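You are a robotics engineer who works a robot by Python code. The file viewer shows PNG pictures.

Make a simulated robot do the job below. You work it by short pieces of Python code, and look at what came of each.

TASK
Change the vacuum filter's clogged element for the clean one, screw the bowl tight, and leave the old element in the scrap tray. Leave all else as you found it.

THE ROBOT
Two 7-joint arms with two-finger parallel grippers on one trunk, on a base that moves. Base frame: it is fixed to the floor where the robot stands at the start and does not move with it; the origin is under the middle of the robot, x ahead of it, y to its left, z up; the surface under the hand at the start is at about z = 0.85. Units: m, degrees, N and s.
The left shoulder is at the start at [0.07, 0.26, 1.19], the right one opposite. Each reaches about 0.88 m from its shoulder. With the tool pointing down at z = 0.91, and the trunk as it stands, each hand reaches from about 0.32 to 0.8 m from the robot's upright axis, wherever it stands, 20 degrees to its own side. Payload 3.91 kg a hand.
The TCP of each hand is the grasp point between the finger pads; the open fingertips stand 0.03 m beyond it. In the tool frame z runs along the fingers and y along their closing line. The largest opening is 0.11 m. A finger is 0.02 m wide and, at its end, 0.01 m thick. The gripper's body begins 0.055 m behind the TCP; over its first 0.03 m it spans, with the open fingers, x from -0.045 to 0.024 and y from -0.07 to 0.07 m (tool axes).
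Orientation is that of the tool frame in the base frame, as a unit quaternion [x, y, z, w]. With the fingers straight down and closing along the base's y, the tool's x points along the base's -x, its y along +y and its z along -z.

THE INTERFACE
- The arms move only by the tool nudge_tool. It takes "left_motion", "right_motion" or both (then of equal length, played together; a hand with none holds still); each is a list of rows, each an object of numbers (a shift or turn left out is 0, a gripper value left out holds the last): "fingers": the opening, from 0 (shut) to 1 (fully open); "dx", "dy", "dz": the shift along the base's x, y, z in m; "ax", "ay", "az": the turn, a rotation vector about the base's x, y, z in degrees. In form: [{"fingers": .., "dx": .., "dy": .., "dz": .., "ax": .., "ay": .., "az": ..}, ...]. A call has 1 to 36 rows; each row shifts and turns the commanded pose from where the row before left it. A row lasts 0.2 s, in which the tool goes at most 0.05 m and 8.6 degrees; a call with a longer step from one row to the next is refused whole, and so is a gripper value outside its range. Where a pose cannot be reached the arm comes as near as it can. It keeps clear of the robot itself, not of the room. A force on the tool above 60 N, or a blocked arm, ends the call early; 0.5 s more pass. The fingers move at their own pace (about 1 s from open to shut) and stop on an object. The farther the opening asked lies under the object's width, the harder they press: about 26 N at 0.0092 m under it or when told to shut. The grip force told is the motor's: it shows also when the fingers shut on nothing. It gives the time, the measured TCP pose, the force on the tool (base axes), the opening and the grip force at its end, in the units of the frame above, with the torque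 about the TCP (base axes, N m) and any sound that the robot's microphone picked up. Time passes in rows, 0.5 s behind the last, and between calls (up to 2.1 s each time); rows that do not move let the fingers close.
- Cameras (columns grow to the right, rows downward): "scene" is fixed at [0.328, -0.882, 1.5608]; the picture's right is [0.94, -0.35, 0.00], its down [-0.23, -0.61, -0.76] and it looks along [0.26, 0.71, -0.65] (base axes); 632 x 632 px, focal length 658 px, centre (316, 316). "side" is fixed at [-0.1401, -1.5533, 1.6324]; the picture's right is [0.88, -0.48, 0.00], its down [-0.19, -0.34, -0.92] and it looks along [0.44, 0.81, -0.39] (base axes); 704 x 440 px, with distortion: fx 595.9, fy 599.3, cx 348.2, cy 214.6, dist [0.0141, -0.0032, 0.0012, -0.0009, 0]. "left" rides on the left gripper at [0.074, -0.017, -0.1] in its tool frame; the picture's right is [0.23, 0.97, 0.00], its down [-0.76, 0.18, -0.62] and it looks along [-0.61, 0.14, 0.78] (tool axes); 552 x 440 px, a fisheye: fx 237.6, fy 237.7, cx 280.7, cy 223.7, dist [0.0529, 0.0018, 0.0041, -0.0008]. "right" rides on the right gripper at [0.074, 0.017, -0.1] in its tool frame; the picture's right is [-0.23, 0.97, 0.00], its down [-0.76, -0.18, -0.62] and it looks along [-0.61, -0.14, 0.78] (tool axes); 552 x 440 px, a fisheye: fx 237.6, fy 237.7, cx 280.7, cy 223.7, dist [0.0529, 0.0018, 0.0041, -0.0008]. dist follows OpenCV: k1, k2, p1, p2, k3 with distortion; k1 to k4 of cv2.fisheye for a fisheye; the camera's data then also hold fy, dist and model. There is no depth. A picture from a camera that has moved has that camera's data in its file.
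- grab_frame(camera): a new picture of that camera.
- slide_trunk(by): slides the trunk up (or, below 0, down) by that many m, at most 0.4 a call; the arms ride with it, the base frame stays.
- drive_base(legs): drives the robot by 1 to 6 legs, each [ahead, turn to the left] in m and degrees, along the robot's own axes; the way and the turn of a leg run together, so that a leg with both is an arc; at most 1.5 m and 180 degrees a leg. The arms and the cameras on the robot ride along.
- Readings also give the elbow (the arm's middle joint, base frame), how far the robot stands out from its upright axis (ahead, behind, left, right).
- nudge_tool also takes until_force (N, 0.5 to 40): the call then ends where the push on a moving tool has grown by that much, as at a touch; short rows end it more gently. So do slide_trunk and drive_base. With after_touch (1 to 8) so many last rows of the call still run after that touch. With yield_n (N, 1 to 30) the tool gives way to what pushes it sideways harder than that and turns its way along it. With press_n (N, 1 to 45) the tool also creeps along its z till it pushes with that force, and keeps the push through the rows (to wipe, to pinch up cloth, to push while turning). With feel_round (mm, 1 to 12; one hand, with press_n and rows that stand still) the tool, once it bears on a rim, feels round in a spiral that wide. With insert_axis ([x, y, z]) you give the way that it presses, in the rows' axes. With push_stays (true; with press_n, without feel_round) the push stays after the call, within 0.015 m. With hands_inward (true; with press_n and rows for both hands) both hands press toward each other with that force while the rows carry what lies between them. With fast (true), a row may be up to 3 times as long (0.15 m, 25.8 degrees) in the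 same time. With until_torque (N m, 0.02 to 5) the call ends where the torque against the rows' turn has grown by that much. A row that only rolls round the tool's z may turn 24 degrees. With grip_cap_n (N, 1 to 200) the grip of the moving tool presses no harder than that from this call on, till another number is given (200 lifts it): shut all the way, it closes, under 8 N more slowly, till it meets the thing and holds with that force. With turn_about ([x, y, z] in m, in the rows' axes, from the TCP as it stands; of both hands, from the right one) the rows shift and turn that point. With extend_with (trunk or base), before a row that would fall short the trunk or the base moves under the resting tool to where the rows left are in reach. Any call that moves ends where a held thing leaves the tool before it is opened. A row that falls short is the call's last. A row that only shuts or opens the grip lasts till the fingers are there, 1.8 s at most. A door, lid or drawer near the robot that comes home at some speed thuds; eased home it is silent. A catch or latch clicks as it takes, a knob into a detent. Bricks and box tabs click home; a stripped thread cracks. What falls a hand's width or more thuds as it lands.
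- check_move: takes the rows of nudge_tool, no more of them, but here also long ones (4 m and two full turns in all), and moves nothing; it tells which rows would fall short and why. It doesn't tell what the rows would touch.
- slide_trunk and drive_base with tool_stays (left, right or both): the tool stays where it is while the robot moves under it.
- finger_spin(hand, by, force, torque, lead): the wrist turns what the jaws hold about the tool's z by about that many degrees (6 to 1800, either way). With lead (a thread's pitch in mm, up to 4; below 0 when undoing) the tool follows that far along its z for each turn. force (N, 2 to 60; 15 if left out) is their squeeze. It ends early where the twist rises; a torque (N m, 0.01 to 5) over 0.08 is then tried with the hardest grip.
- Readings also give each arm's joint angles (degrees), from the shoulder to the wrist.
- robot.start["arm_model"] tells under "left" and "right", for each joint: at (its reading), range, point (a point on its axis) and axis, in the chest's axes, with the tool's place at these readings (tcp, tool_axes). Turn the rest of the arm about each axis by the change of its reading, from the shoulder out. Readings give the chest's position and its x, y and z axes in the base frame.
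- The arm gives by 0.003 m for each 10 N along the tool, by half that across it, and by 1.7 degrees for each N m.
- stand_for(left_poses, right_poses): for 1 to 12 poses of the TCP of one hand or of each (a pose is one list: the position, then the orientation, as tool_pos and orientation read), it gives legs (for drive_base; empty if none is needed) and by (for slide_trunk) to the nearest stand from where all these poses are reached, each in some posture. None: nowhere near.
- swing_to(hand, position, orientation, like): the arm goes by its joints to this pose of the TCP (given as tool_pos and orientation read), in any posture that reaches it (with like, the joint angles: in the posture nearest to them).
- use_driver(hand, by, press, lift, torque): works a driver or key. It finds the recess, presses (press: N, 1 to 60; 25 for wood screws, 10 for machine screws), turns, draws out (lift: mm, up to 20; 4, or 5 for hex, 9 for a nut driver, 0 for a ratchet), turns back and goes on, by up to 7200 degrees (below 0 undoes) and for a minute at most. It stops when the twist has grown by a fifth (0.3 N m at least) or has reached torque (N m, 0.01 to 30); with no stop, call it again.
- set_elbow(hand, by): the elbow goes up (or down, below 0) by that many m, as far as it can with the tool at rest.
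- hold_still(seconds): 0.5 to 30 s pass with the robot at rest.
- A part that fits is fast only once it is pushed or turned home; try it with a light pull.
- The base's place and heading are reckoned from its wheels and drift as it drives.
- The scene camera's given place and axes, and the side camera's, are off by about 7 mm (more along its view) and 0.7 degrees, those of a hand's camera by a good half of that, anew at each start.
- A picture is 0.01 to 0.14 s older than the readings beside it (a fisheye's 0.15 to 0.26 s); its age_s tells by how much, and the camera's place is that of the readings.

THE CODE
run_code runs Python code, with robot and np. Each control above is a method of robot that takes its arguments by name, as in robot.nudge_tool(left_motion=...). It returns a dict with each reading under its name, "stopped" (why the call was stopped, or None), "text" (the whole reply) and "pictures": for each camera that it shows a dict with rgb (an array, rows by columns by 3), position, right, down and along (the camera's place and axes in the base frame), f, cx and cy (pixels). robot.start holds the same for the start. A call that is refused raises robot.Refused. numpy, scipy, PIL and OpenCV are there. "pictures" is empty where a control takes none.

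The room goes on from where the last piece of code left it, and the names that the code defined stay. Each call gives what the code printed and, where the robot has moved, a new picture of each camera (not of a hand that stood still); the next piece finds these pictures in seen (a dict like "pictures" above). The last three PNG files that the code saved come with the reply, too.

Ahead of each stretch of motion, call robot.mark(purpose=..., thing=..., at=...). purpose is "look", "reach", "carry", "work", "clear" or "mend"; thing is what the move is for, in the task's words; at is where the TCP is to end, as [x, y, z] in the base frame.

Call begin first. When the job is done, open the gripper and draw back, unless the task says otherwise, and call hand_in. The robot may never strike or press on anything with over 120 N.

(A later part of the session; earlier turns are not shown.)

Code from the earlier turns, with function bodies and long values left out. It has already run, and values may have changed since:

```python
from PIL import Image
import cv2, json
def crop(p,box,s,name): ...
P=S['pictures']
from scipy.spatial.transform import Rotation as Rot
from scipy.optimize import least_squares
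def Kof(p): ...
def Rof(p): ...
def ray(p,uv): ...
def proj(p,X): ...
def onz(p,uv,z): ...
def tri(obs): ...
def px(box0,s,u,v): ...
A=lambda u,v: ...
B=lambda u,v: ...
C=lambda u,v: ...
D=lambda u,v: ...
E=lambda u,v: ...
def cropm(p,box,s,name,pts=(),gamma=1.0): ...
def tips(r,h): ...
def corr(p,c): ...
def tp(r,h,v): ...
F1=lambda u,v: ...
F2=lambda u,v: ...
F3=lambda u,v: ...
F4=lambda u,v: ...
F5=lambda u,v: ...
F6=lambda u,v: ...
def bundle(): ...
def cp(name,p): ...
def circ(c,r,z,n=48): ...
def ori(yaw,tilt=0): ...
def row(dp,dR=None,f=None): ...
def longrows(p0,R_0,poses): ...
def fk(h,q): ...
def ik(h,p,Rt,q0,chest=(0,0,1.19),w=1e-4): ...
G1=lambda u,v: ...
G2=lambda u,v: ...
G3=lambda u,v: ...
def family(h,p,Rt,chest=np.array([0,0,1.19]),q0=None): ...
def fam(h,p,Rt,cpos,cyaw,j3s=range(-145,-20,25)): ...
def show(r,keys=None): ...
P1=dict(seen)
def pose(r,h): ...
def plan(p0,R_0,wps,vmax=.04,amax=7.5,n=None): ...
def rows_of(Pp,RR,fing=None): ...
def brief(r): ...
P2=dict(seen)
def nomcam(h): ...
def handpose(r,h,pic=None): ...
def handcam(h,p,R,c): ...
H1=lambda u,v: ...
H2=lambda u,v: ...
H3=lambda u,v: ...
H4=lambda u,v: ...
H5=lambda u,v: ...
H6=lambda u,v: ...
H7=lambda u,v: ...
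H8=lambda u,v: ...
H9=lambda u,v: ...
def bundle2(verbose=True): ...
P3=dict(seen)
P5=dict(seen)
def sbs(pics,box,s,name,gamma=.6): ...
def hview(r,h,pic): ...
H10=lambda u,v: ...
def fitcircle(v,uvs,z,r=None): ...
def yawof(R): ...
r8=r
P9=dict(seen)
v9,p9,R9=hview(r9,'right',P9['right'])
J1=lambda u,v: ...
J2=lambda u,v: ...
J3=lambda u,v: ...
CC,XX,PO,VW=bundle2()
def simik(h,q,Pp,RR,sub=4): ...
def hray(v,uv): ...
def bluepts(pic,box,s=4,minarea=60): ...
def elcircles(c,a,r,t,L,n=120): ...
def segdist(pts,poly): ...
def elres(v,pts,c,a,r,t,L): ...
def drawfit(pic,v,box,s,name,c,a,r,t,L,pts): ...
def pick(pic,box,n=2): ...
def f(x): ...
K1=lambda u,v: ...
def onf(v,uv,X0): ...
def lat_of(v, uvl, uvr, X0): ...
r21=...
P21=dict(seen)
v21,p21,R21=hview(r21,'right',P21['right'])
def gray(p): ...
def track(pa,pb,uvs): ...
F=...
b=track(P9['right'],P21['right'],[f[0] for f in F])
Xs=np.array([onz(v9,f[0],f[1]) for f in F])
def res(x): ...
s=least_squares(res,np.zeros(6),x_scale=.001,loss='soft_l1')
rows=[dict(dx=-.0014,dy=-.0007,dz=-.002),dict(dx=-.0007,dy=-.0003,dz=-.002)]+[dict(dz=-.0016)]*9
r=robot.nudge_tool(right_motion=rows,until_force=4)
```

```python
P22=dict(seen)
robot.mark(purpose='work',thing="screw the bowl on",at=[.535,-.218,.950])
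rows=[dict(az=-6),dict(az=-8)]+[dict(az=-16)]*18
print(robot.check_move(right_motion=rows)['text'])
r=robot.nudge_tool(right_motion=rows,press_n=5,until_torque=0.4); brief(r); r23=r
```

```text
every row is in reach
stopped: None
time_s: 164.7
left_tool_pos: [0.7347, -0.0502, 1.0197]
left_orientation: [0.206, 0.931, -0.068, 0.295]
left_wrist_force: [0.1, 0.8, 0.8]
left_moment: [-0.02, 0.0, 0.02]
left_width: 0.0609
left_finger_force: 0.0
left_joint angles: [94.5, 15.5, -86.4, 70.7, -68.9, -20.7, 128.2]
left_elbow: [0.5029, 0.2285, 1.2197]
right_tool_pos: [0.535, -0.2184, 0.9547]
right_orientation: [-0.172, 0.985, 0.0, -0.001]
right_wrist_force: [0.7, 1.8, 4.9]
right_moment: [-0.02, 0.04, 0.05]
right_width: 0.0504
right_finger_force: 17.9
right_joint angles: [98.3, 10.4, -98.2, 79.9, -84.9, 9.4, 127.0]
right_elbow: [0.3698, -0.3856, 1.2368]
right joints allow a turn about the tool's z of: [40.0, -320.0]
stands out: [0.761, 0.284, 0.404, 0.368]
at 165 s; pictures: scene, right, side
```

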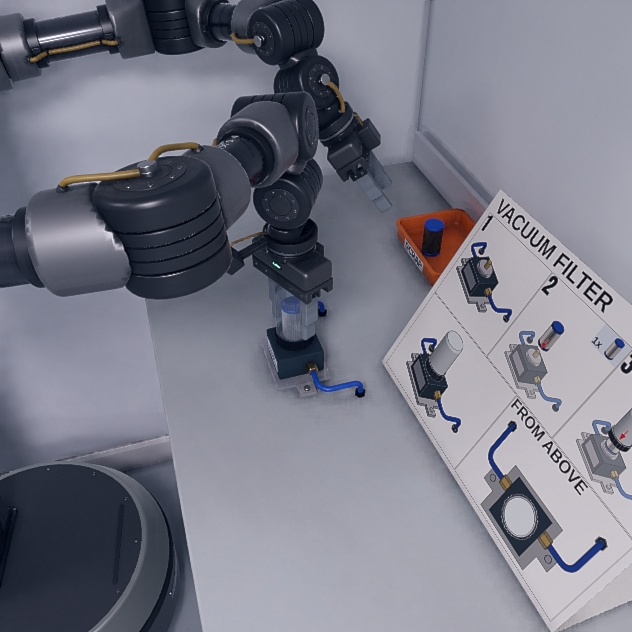

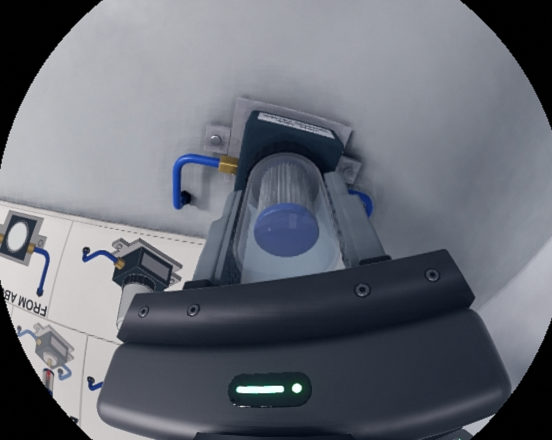

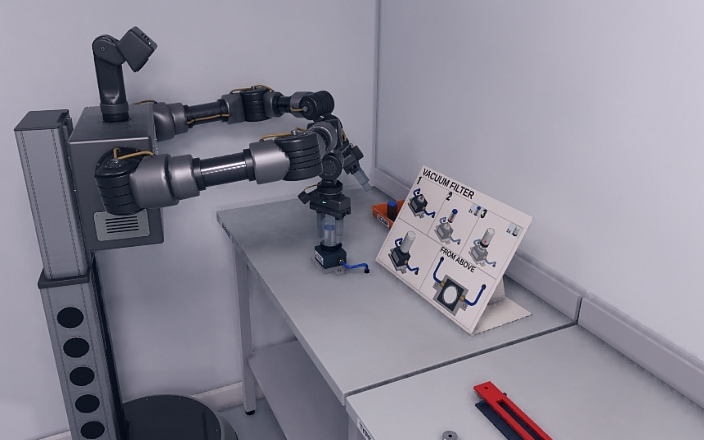

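```python
P23=dict(seen)
def regrip(deg=302):
    n=int(np.ceil(deg/22))
    rows=[dict(fingers=.6)]+[dict(az=deg/n)]*n+[dict(fingers=0.0),dict(dz=0.0)]
    return robot.nudge_tool(right_motion=rows)
def line(r):
    p,R=pose(r,'right'); print(r['stopped'],p,round(yawof(R),1),'F',r['right_wrist_force'],'M',r['right_moment'],'w',r['right_width'],r['right_finger_force'],r['right_joint angles'],r.get('heard'))
r=regrip(); line(r); r24=r
if r['stopped'] is None and np.linalg.norm(r['right_wrist_force'])<8:
    r=robot.nudge_tool(right_motion=[dict(az=-6),dict(az=-8)]+[dict(az=-16)]*18,press_n=4,until_torque=0.4); line(r); r25=r
```

```text
None [ 0.5334 -0.2174  0.9515] -37.9 F [1.0, 2.8, 0.4] M [-0.04, 0.04, -0.02] w 0.0505 18.0 [116.5, 3.0, -134.8, 88.4, -47.1, 27.7, -159.0] None
None [ 0.5337 -0.2181  0.9498] 19.9 F [-0.1, 1.3, 3.9] M [0.02, 0.04, 0.04] w 0.0505 18.2 [97.8, 10.4, -98.1, 79.9, -84.9, 8.8, 127.1] None
at 175 s; pictures: scene, right, side
```

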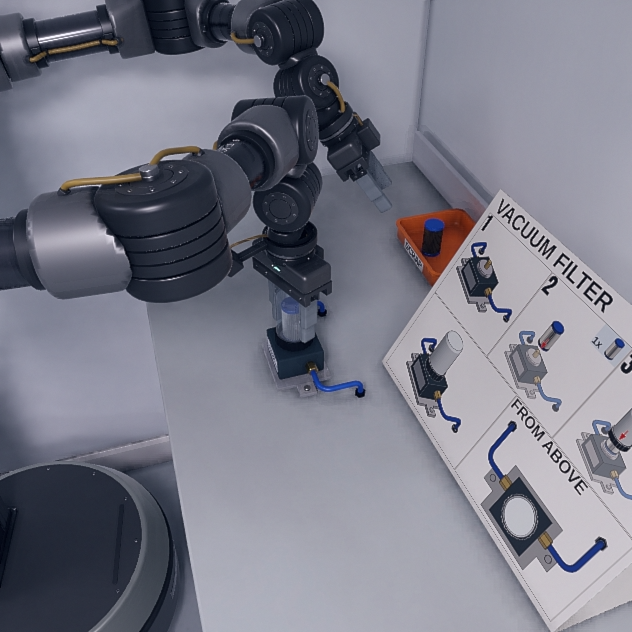

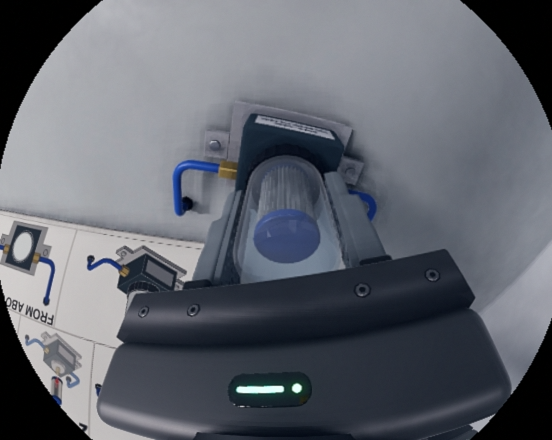

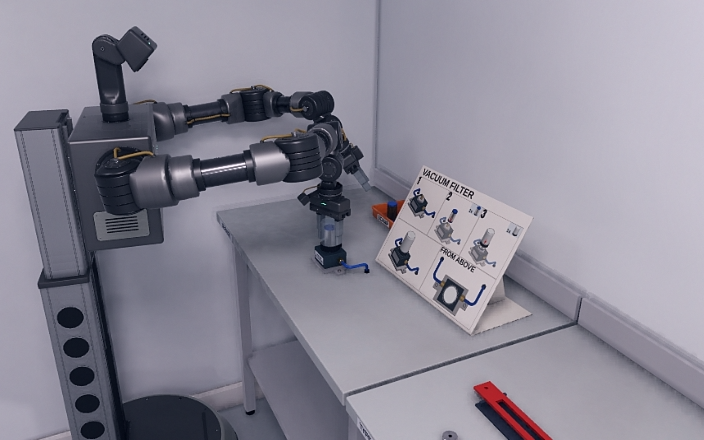

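```python
P25=dict(seen)
def regrip(deg=302,d=(0,0,.0025)):
    n=int(np.ceil(deg/22))
    rows=[dict(fingers=.6),dict(az=6,dx=d[0],dy=d[1],dz=d[2])]+[dict(az=(deg-6)/n)]*n+[dict(fingers=0.0),dict(dz=0.0)]
    return robot.nudge_tool(right_motion=rows)
r=regrip(d=(.0002,.0003,.003)); line(r); r26=r
if r['stopped'] is None and np.linalg.norm(r['right_wrist_force'])<8:
    r=robot.nudge_tool(right_motion=[dict(az=-6),dict(az=-8)]+[dict(az=-16)]*18,press_n=3,until_torque=0.3); line(r); r27=r
    P27={k:robot.grab_frame(camera=k)['pictures'][k] for k in('scene','side','right')}
    sbs([P['scene'],P23['scene'],P25['scene'],P27['scene']],(268,315,323,365),7,'a.png',.5)
```

```text
None [ 0.5339 -0.2172  0.9506] -38.2 F [-0.3, 1.7, -0.5] M [0.05, -0.02, -0.03] w 0.0508 17.7 [116.1, 3.3, -133.8, 88.3, -48.4, 27.3, -159.3] None
None [ 0.5342 -0.2187  0.9501] 19.9 F [3.0, -0.4, 1.0] M [0.04, -0.05, 0.02] w 0.0508 17.9 [98.0, 10.6, -98.1, 80.4, -84.8, 8.9, 127.3] None
at 185 s; pictures: scene, side, a.png
```

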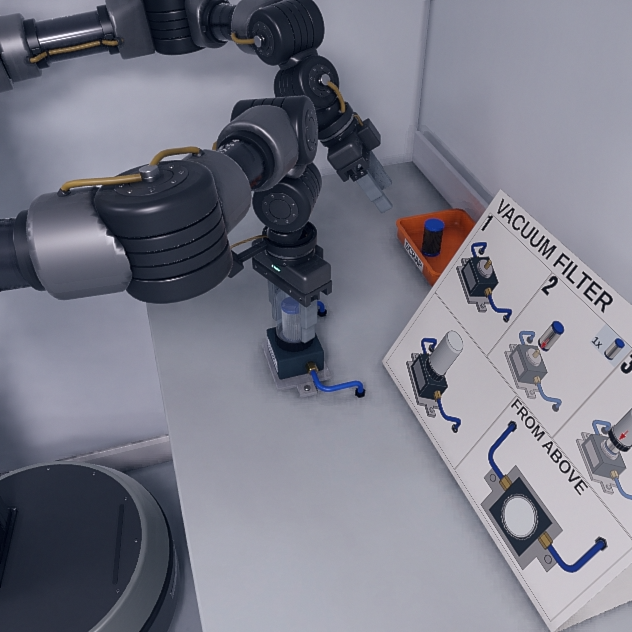

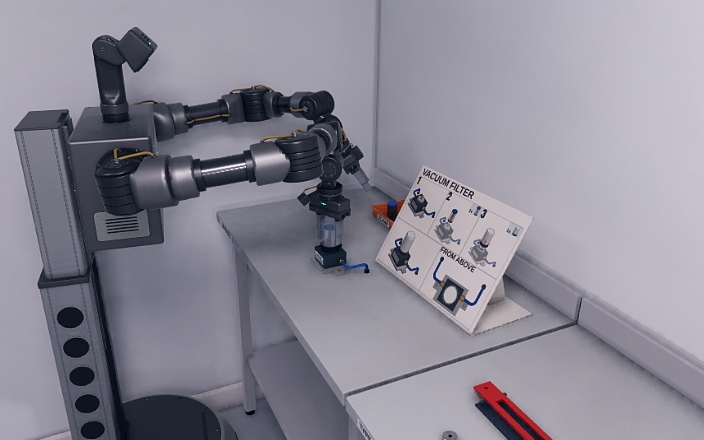

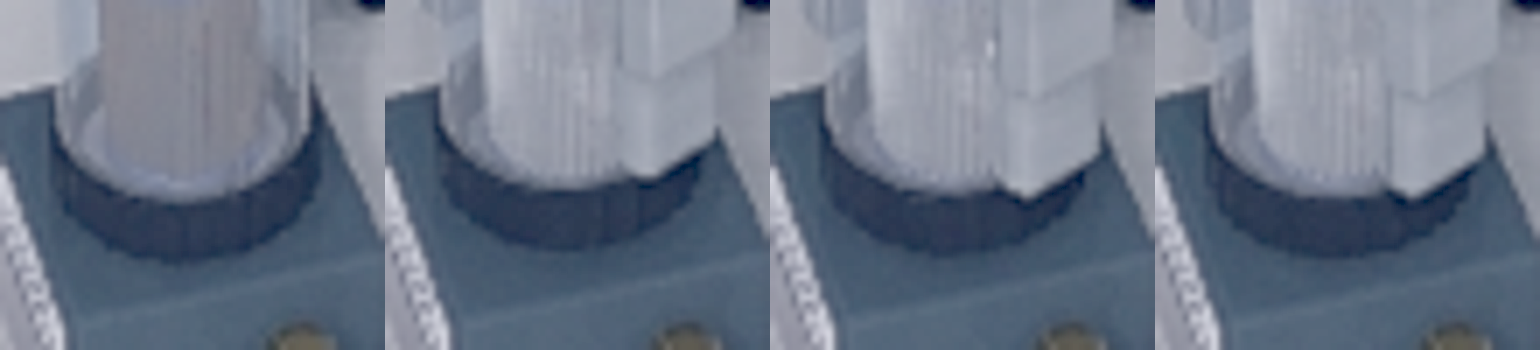

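```python
r=regrip(d=(.0002,.0002,.001)); line(r); r28=r
if r['stopped'] is None and np.linalg.norm(r['right_wrist_force'])<8:
    r=robot.nudge_tool(right_motion=[dict(az=-6),dict(az=-8)]+[dict(az=-12)]*24,press_n=3,until_torque=0.25); line(r); r29=r
```

```text
None [ 0.5342 -0.2165  0.9505] -38.3 F [-0.2, -0.1, -0.3] M [0.03, -0.01, -0.06] w 0.0513 18.1 [116.5, 2.8, -134.8, 88.4, -47.2, 27.7, -158.6] None
stopped in row 17 (right hand): the torque grew by the amount asked; the commanded pose is now the measured one [ 0.5362 -0.2188  0.9501] 153.9 F [1.3, 0.2, -0.1] M [0.0, -0.03, -0.34] w 0.0513 17.6 [102.1, 9.8, -106.1, 81.9, -77.7, 13.6, -4.4] None
at 193 s; pictures: scene, right, side
```

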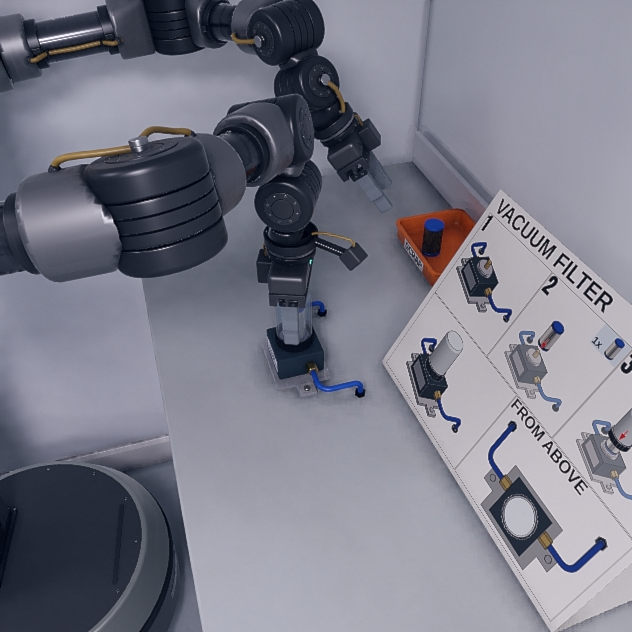

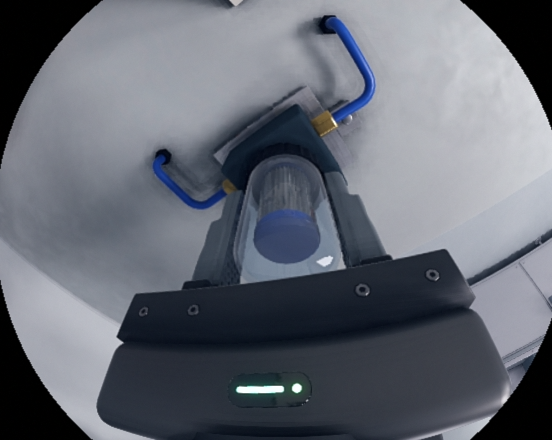

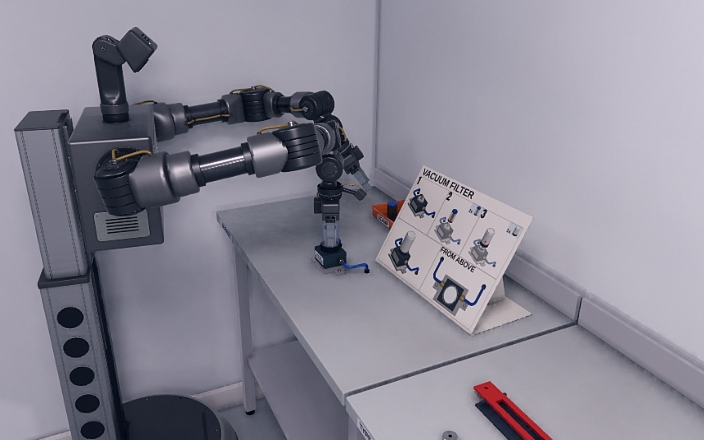

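```python
P29=dict(seen)
robot.mark(purpose='work',thing="screw the bowl tight",at=[.535,-.218,.950])
r=robot.nudge_tool(right_motion=[dict(fingers=0.0)]+[dict(az=-1.5)]*4,grip_cap_n=200); line(r); r30=r
P30={k:robot.grab_frame(camera=k)['pictures'][k] for k in('scene','side','right')}
sbs([P['scene'],P27['scene'],P30['scene']],(268,315,323,365),9,'a.png',.5)
```

```text
None [ 0.5361 -0.2188  0.9501] 149.3 F [3.4, -1.1, 1.7] M [-0.03, -0.02, 0.32] w 0.0512 25.7 [105.4, 9.0, -112.5, 83.5, -71.7, 17.2, 2.7] None
at 195 s; pictures: scene, right, side, a.png
```

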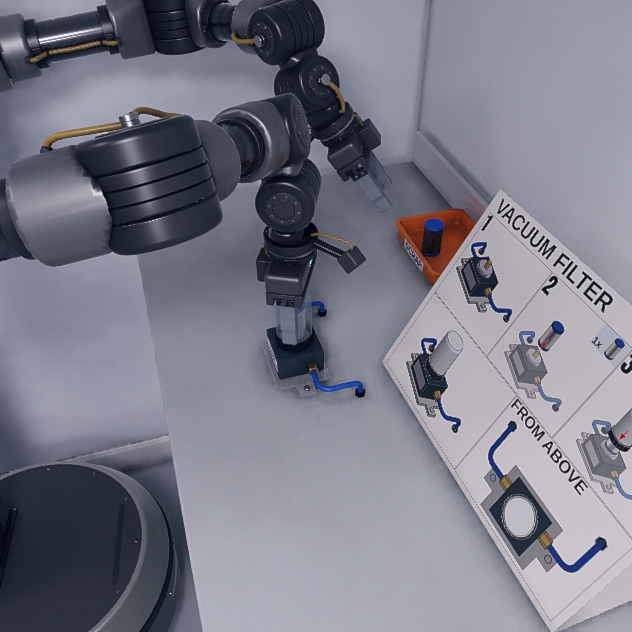

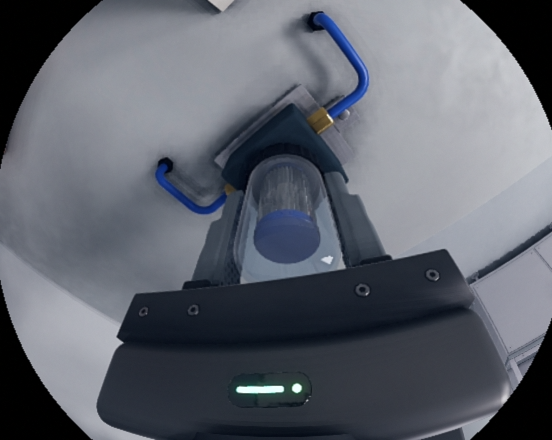

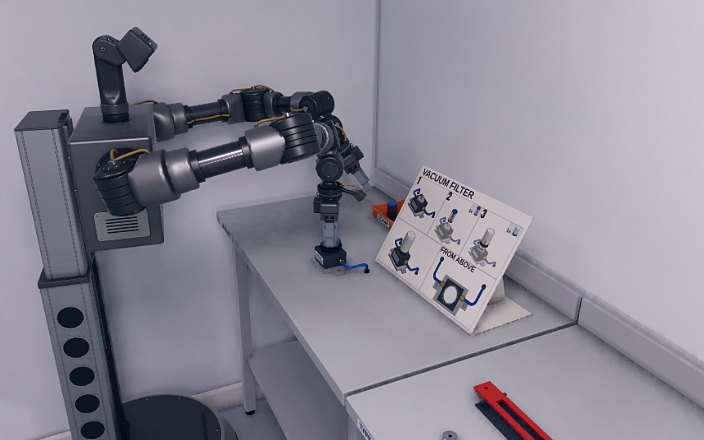

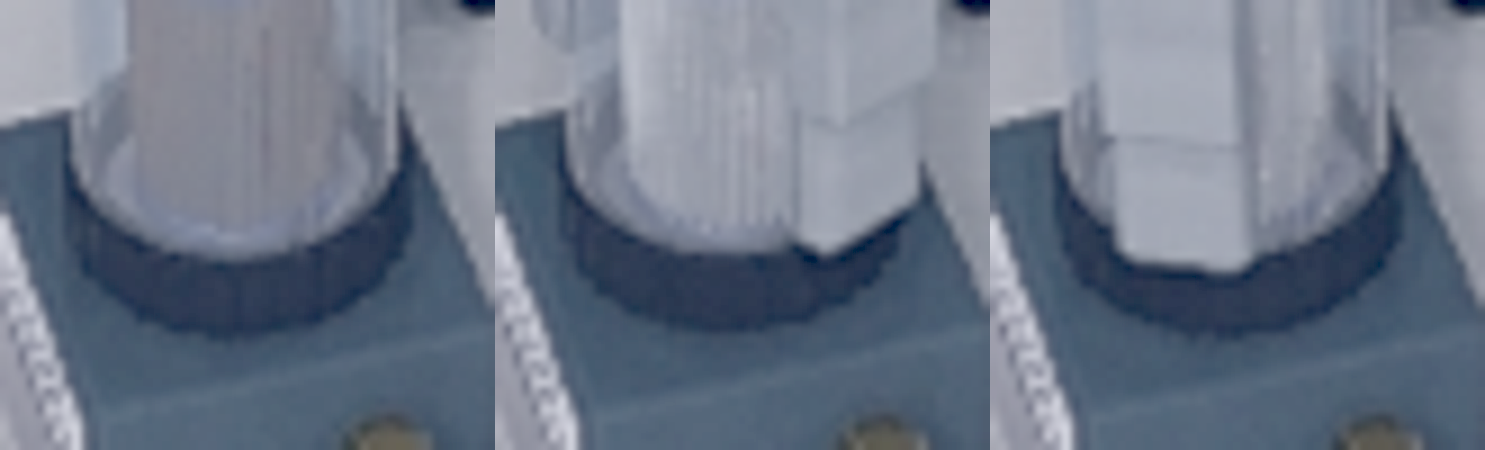

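```python
r=robot.nudge_tool(right_motion=[dict(az=-3.5,dz=-.0000146)]*36,until_torque=0.35); line(r); r31=r
```

```text
stopped in row 5 (right hand): the torque grew by the amount asked; the commanded pose is now the measured one [ 0.535  -0.2187  0.9499] 136.2 F [-1.2, 0.4, 0.9] M [0.0, -0.01, -0.26] w 0.0498 22.8 [105.8, 8.7, -113.6, 83.6, -70.7, 17.8, 16.1] None
at 197 s; pictures: scene, right, side
```

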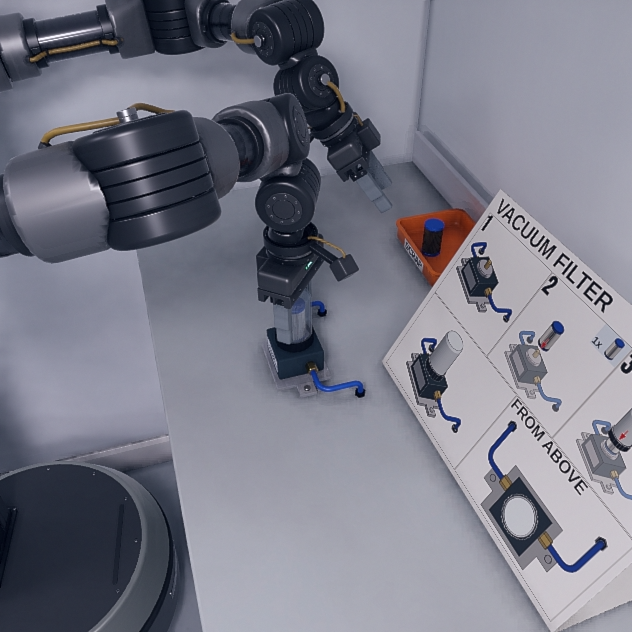

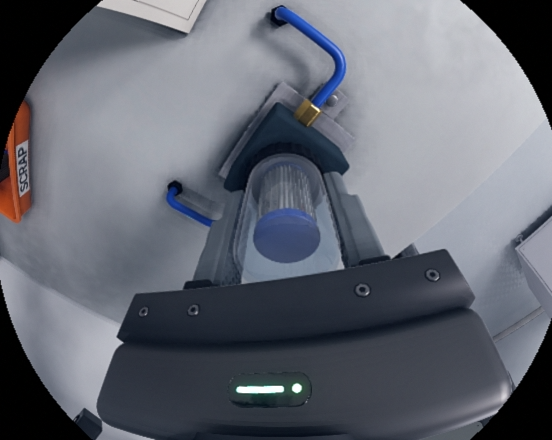

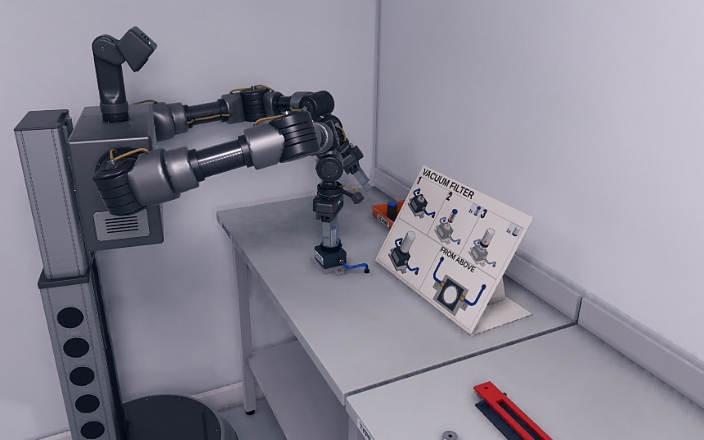

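```python
P31=dict(seen)
def unwrap(pic,r_,zrel,rad=.0275,a0=-75,a1=75,n=900,m=60):
    # collar strip in the tool frame
    v=handcam('right',np.zeros(3),Rot.identity(),CC['right'])
    A_=np.radians(np.linspace(a0,a1,n)); Z=np.linspace(zrel[0],zrel[1],m)
    X=np.array([[rad*np.cos(a)-.001,rad*np.sin(a),z] for z in Z for a in A_])
    uv=proj(v,X).astype(np.float32).reshape(m,n,2)
    im=cv2.remap(pic['rgb'],uv[...,0],uv[...,1],cv2.INTER_CUBIC).astype(float)
    return im
out=[]
for pic in (P3['right'],P22['right'],P25['right'],P27['right'],P29['right'],P30['right'],P31['right']):
    im=unwrap(pic,None,(.034,.062),m=110).mean(2); lo,hi=np.percentile(im[30:80,150:750],[2,90]); out.append(np.clip((im-lo)/(hi-lo)*255,0,255)); out.append(np.full((6,900),255.))
Image.fromarray(np.vstack(out).astype(np.uint8)).save('a.png')
sbs([P29['right'],P30['right'],P31['right']],(240,135,335,195),5,'b.png',.45)
```

```text
at 197 s; pictures: a.png, b.png
```

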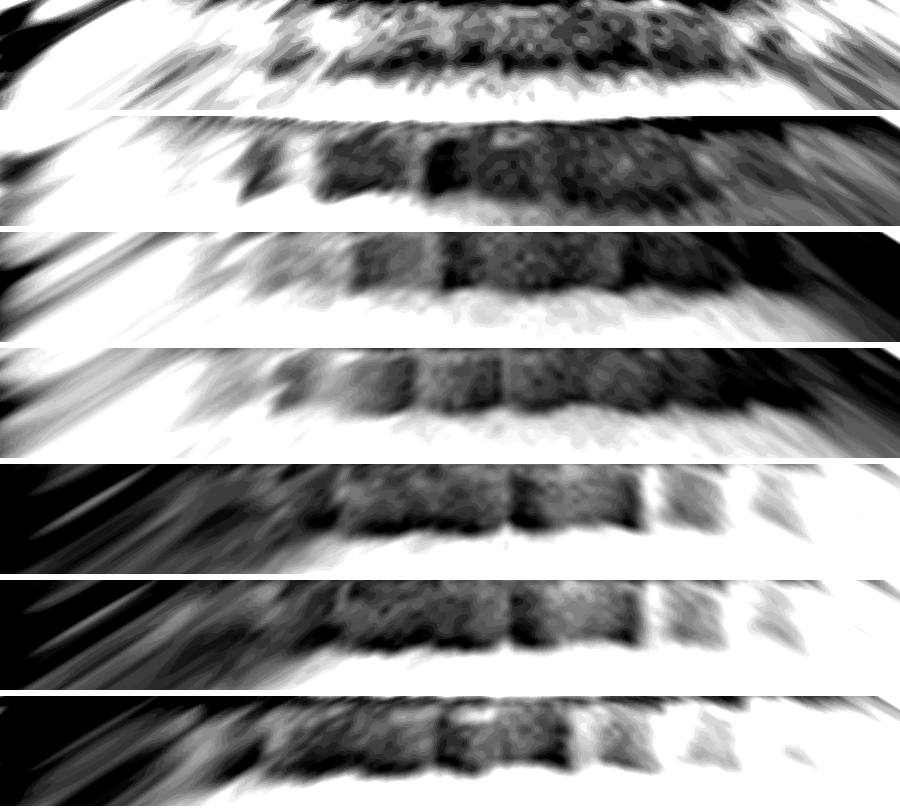

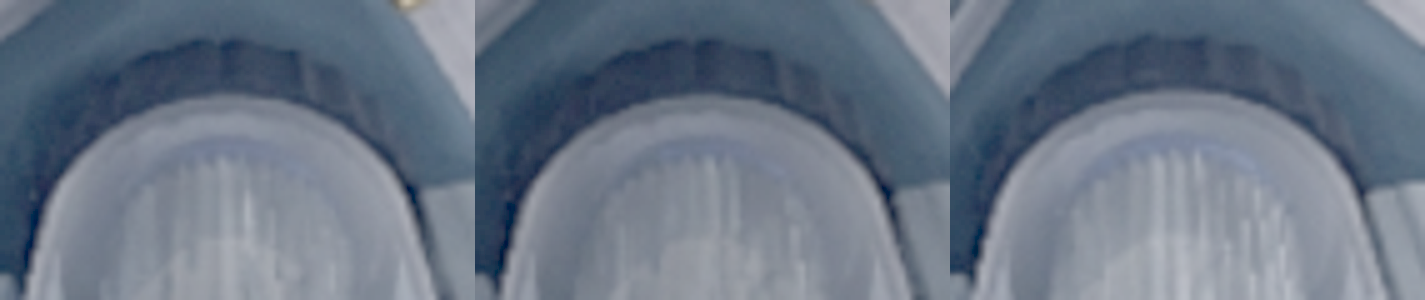

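```python
tot=0; log=[]
for st in [2.0]+[1.0]*6:
    r=robot.nudge_tool(right_motion=[dict(az=-st)]); tot+=st; print(tot,end=' '); line(r)
    log.append(robot.grab_frame(camera='right')['pictures']['right'])
    if r['right_moment'][2]>=.62 or r['stopped']: break
r32=r
out=[]
for pic in [P31['right']]+log:
    im=unwrap(pic,None,(.034,.062),m=110).mean(2); lo,hi=np.percentile(im[30:80,150:750],[2,90]); out.append(np.clip((im-lo)/(hi-lo)*255,0,255)); out.append(np.full((6,900),255.))
Image.fromarray(np.vstack(out).astype(np.uint8)).save('a.png')
```

```text
2.0 None [ 0.535  -0.2187  0.9499] 135.3 F [-0.3, -0.7, 0.6] M [-0.04, 0.0, 0.34] w 0.0498 22.0 [105.7, 8.7, -113.4, 83.6, -70.9, 17.7, 16.9] None
3.0 None [ 0.535  -0.2187  0.9499] 135.2 F [-0.2, -1.1, 1.1] M [-0.05, -0.03, 0.76] w 0.0498 22.0 [105.7, 8.8, -113.3, 83.6, -70.9, 17.7, 17.0] None
at 197 s; pictures: scene, side, a.png
```

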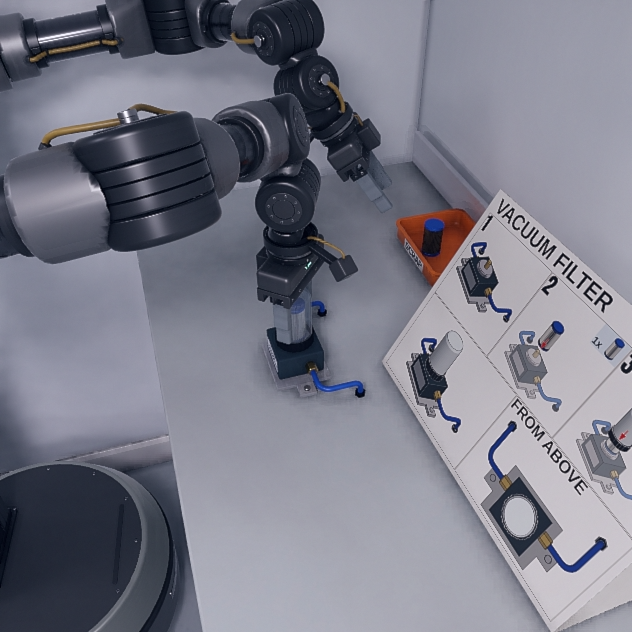

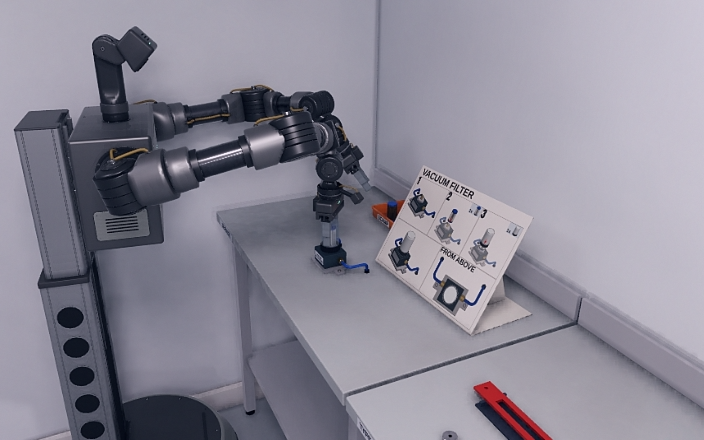

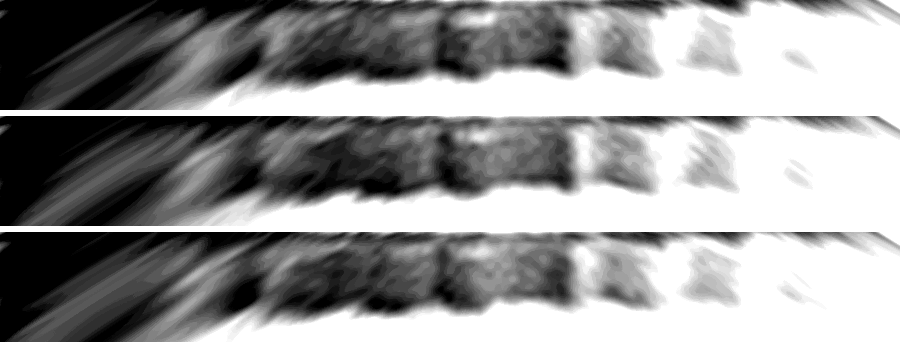

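```python
P32={k:robot.grab_frame(camera=k)['pictures'][k] for k in('scene','side','right')}
def edge(pic,cols,r0,r1):
    out=[]
    for c in cols:
        g=pic['rgb'][r0:r1,c,1].astype(float); lo=g.min(); i0=int(np.argmin(g)); hi=np.median(g[-3:])
        seg=np.clip((hi-g[i0:])/(hi-np.median(np.sort(g)[:3])),0,1); out.append(r0+i0+seg.sum())
    return np.mean(out)
for n,pp in (('start',P),('start1',P1),('start2',P2),('gripped',P3),('undone',P5),('set on',P22),('s1',P23),('s2',P25),('s3',P27),('s4',P29),('now',P32)):
    print(n,round(edge(pp['scene'],range(288,302),346,357),2))
sbs([P['scene'],P32['scene']],(262,300,328,365),10,'a.png',.5)
sbs([P['side'],P32['side']],(308,225,354,265),14,'b.png',.5)
```

```text
start 352.89
start1 352.85
start2 352.84
gripped 352.77
undone 351.43
set on 350.93
s1 351.61
s2 352.13
s3 352.43
s4 352.39
now 352.79
at 197 s; pictures: a.png, b.png
```

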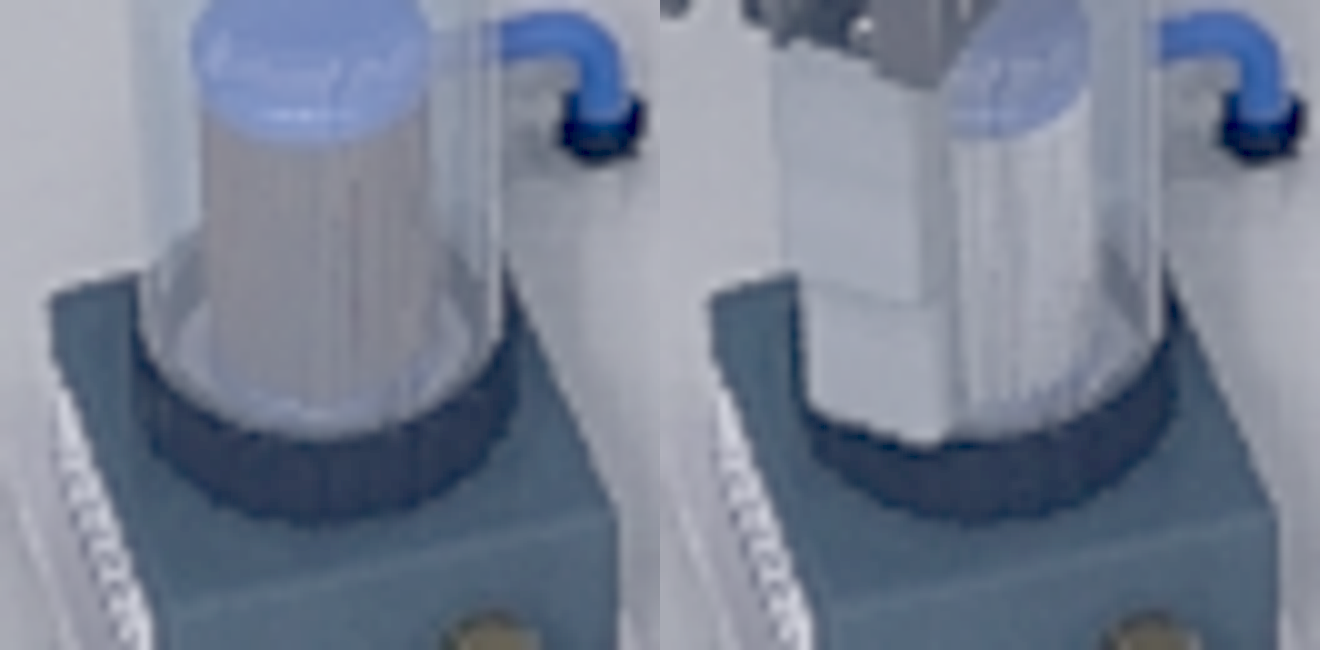

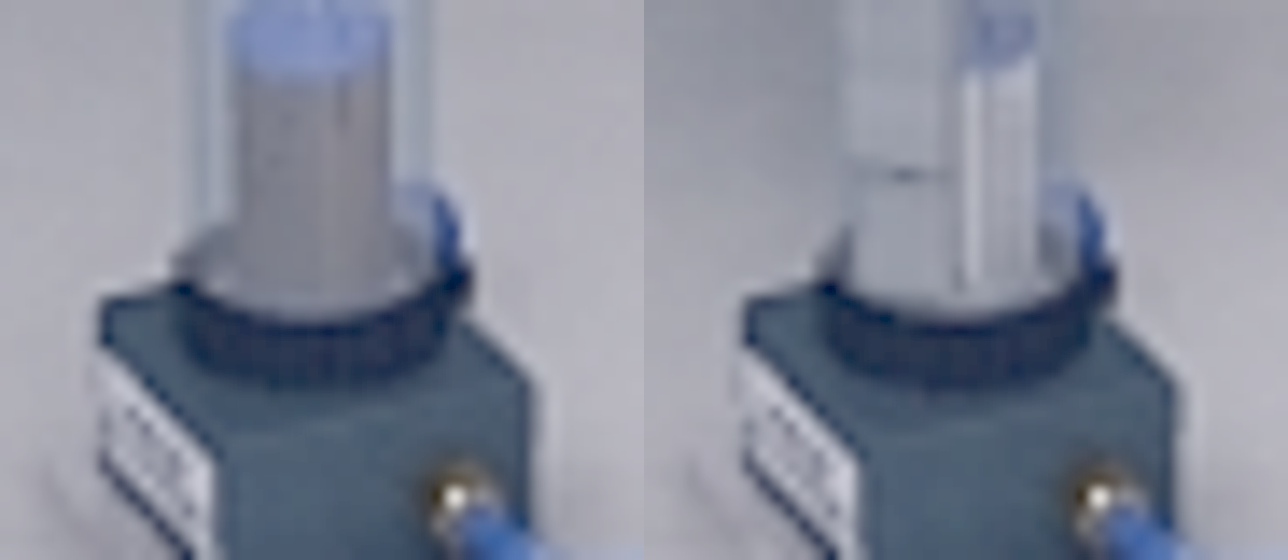

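```python
p,R=pose(r32,'right')
end=np.array([.42,-.33,1.10])
Pp,RR=plan(p,R,[(np.r_[p[:2],1.03],R),(end,ori(yawof(R)+15))],vmax=.035)
rows=[row([0,0,0],f=.75)]+rows_of(Pp,RR,lambda i,N:.75 if i<3 else 1.0)
chk=robot.check_move(right_motion=rows); print(chk['text'])
if 'every row' in chk['text']:
    robot.mark(purpose='clear',thing="bowl",at=end.tolist())
    r=robot.nudge_tool(right_motion=rows); brief(r); r33=r
    P33={k:robot.grab_frame(camera=k)['pictures'][k] for k in('scene','side')}
    sbs([P['scene'],P33['scene']],(255,275,335,400),7,'a.png',.7)
    sbs([P['scene'],P33['scene']],(370,170,530,380),4,'b.png',.7)
    print(edge(P33['scene'],range(288,302),346,357))
```

```text
every row is in reach
stopped: None
time_s: 200.5
left_tool_pos: [0.7341, -0.0511, 1.0201]
left_orientation: [0.206, 0.931, -0.068, 0.295]
left_wrist_force: [-0.4, -0.5, -0.5]
left_moment: [0.0, -0.02, -0.01]
left_width: 0.0609
left_finger_force: 0.1
left_joint angles: [94.5, 15.6, -86.4, 70.7, -68.8, -20.7, 128.2]
left_elbow: [0.5047, 0.2303, 1.2199]
right_tool_pos: [0.416, -0.3321, 1.0991]
right_orientation: [0.963, -0.271, 0.0, -0.002]
right_wrist_force: [0.3, -0.1, 0.5]
right_moment: [0.0, 0.02, 0.02]
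right_width: 0.1094
right_finger_force: 0.0
right_joint angles: [130.8, 31.1, -116.1, 112.8, -73.3, 30.4, 7.4]
right_elbow: [0.2336, -0.4928, 1.3966]
right joints allow a turn about the tool's z of: [160.0, -180.0]
stands out: [0.761, 0.284, 0.404, 0.507]
352.8319441460795
at 200 s; pictures: scene, right, side, a.png, b.png
```

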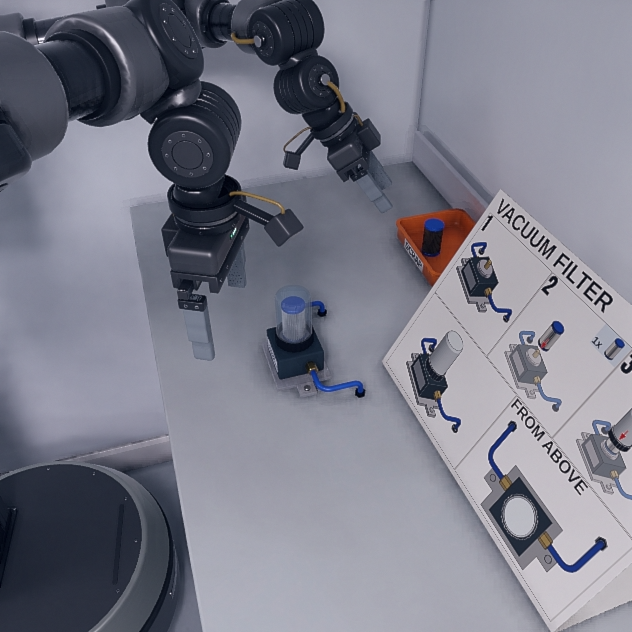

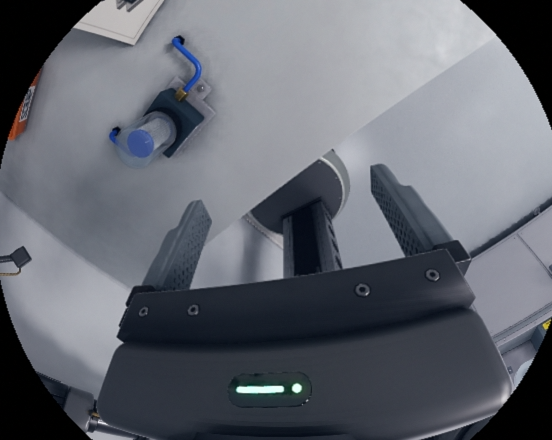

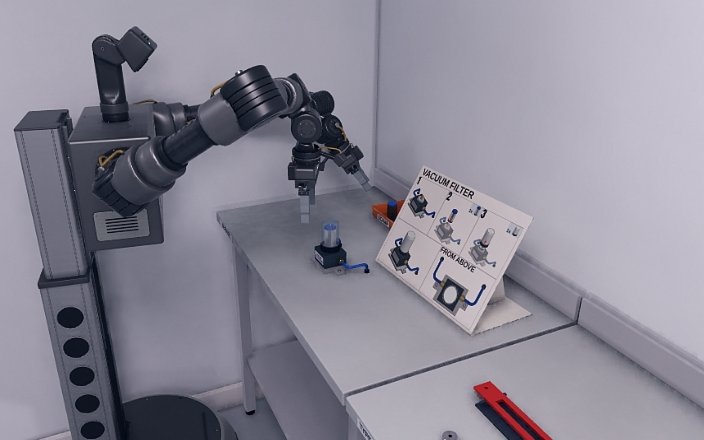

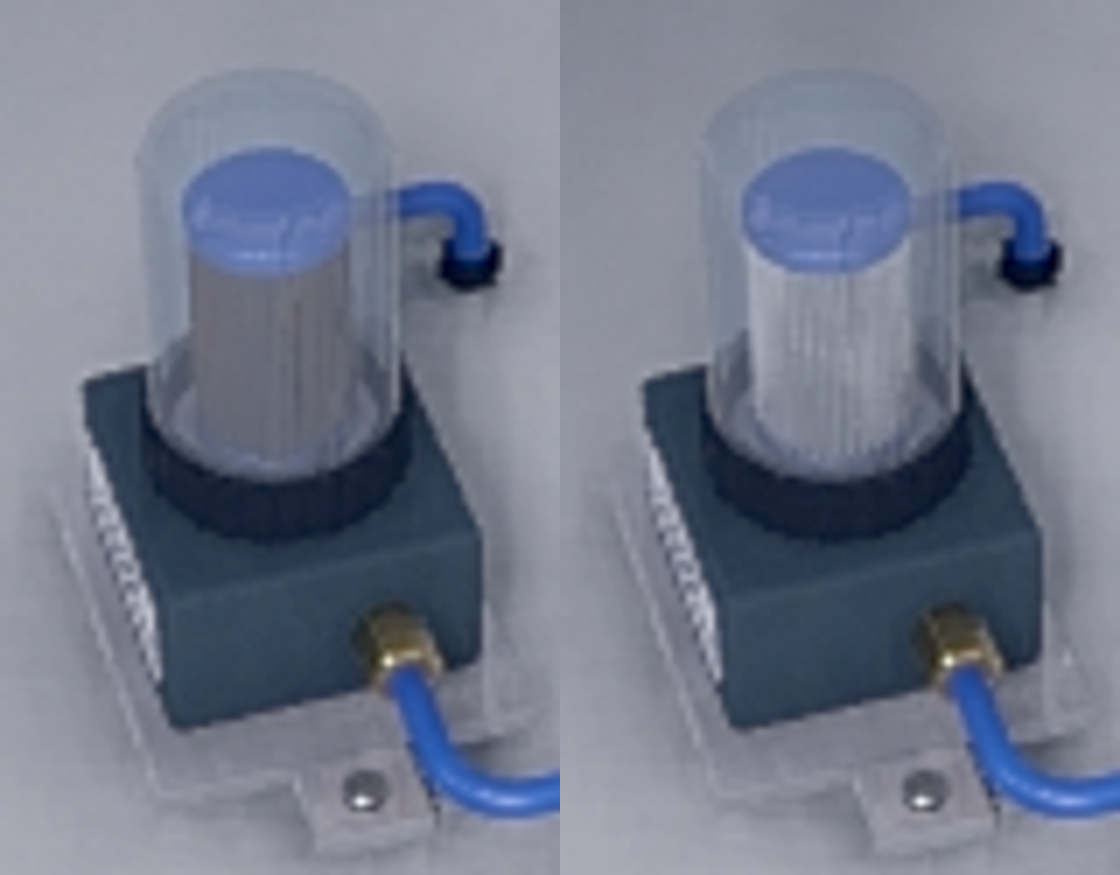

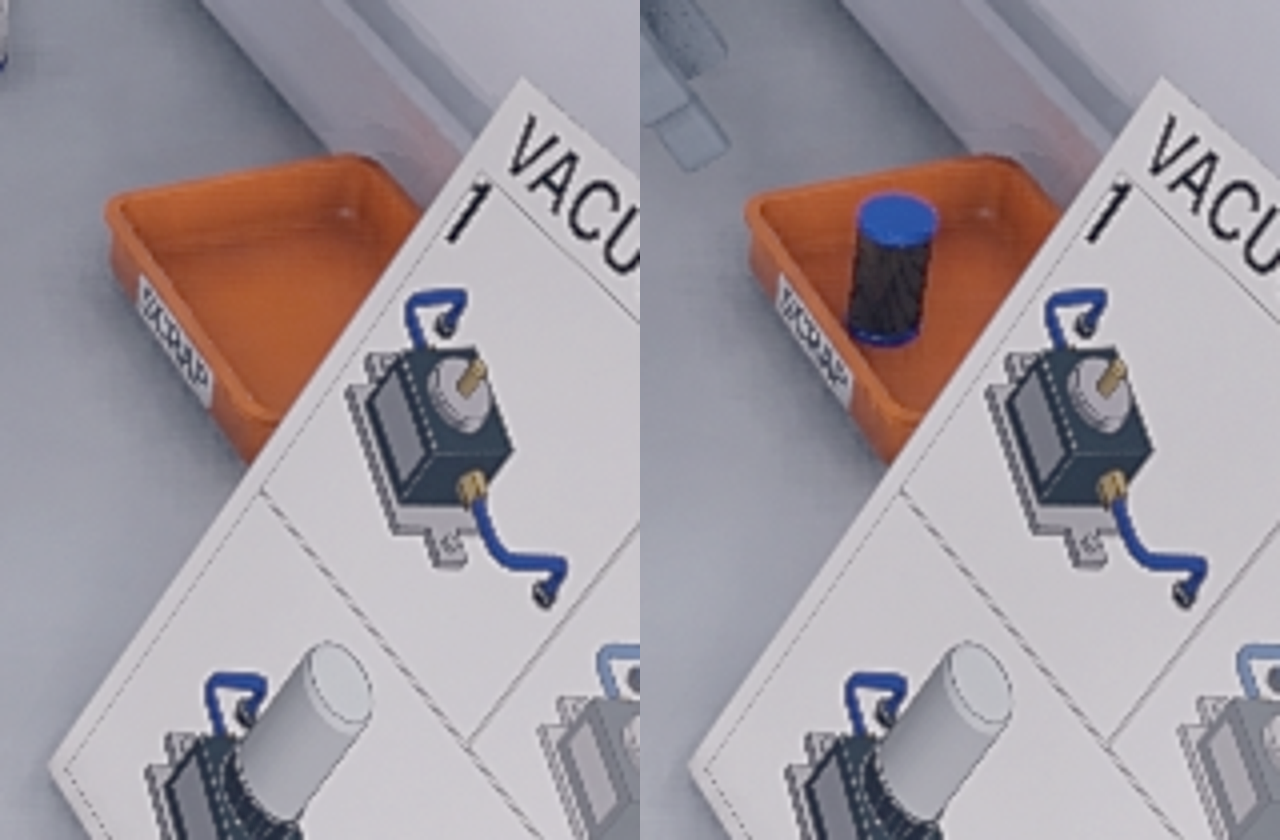

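Request:
hand_in()

```text
Handed in.
```

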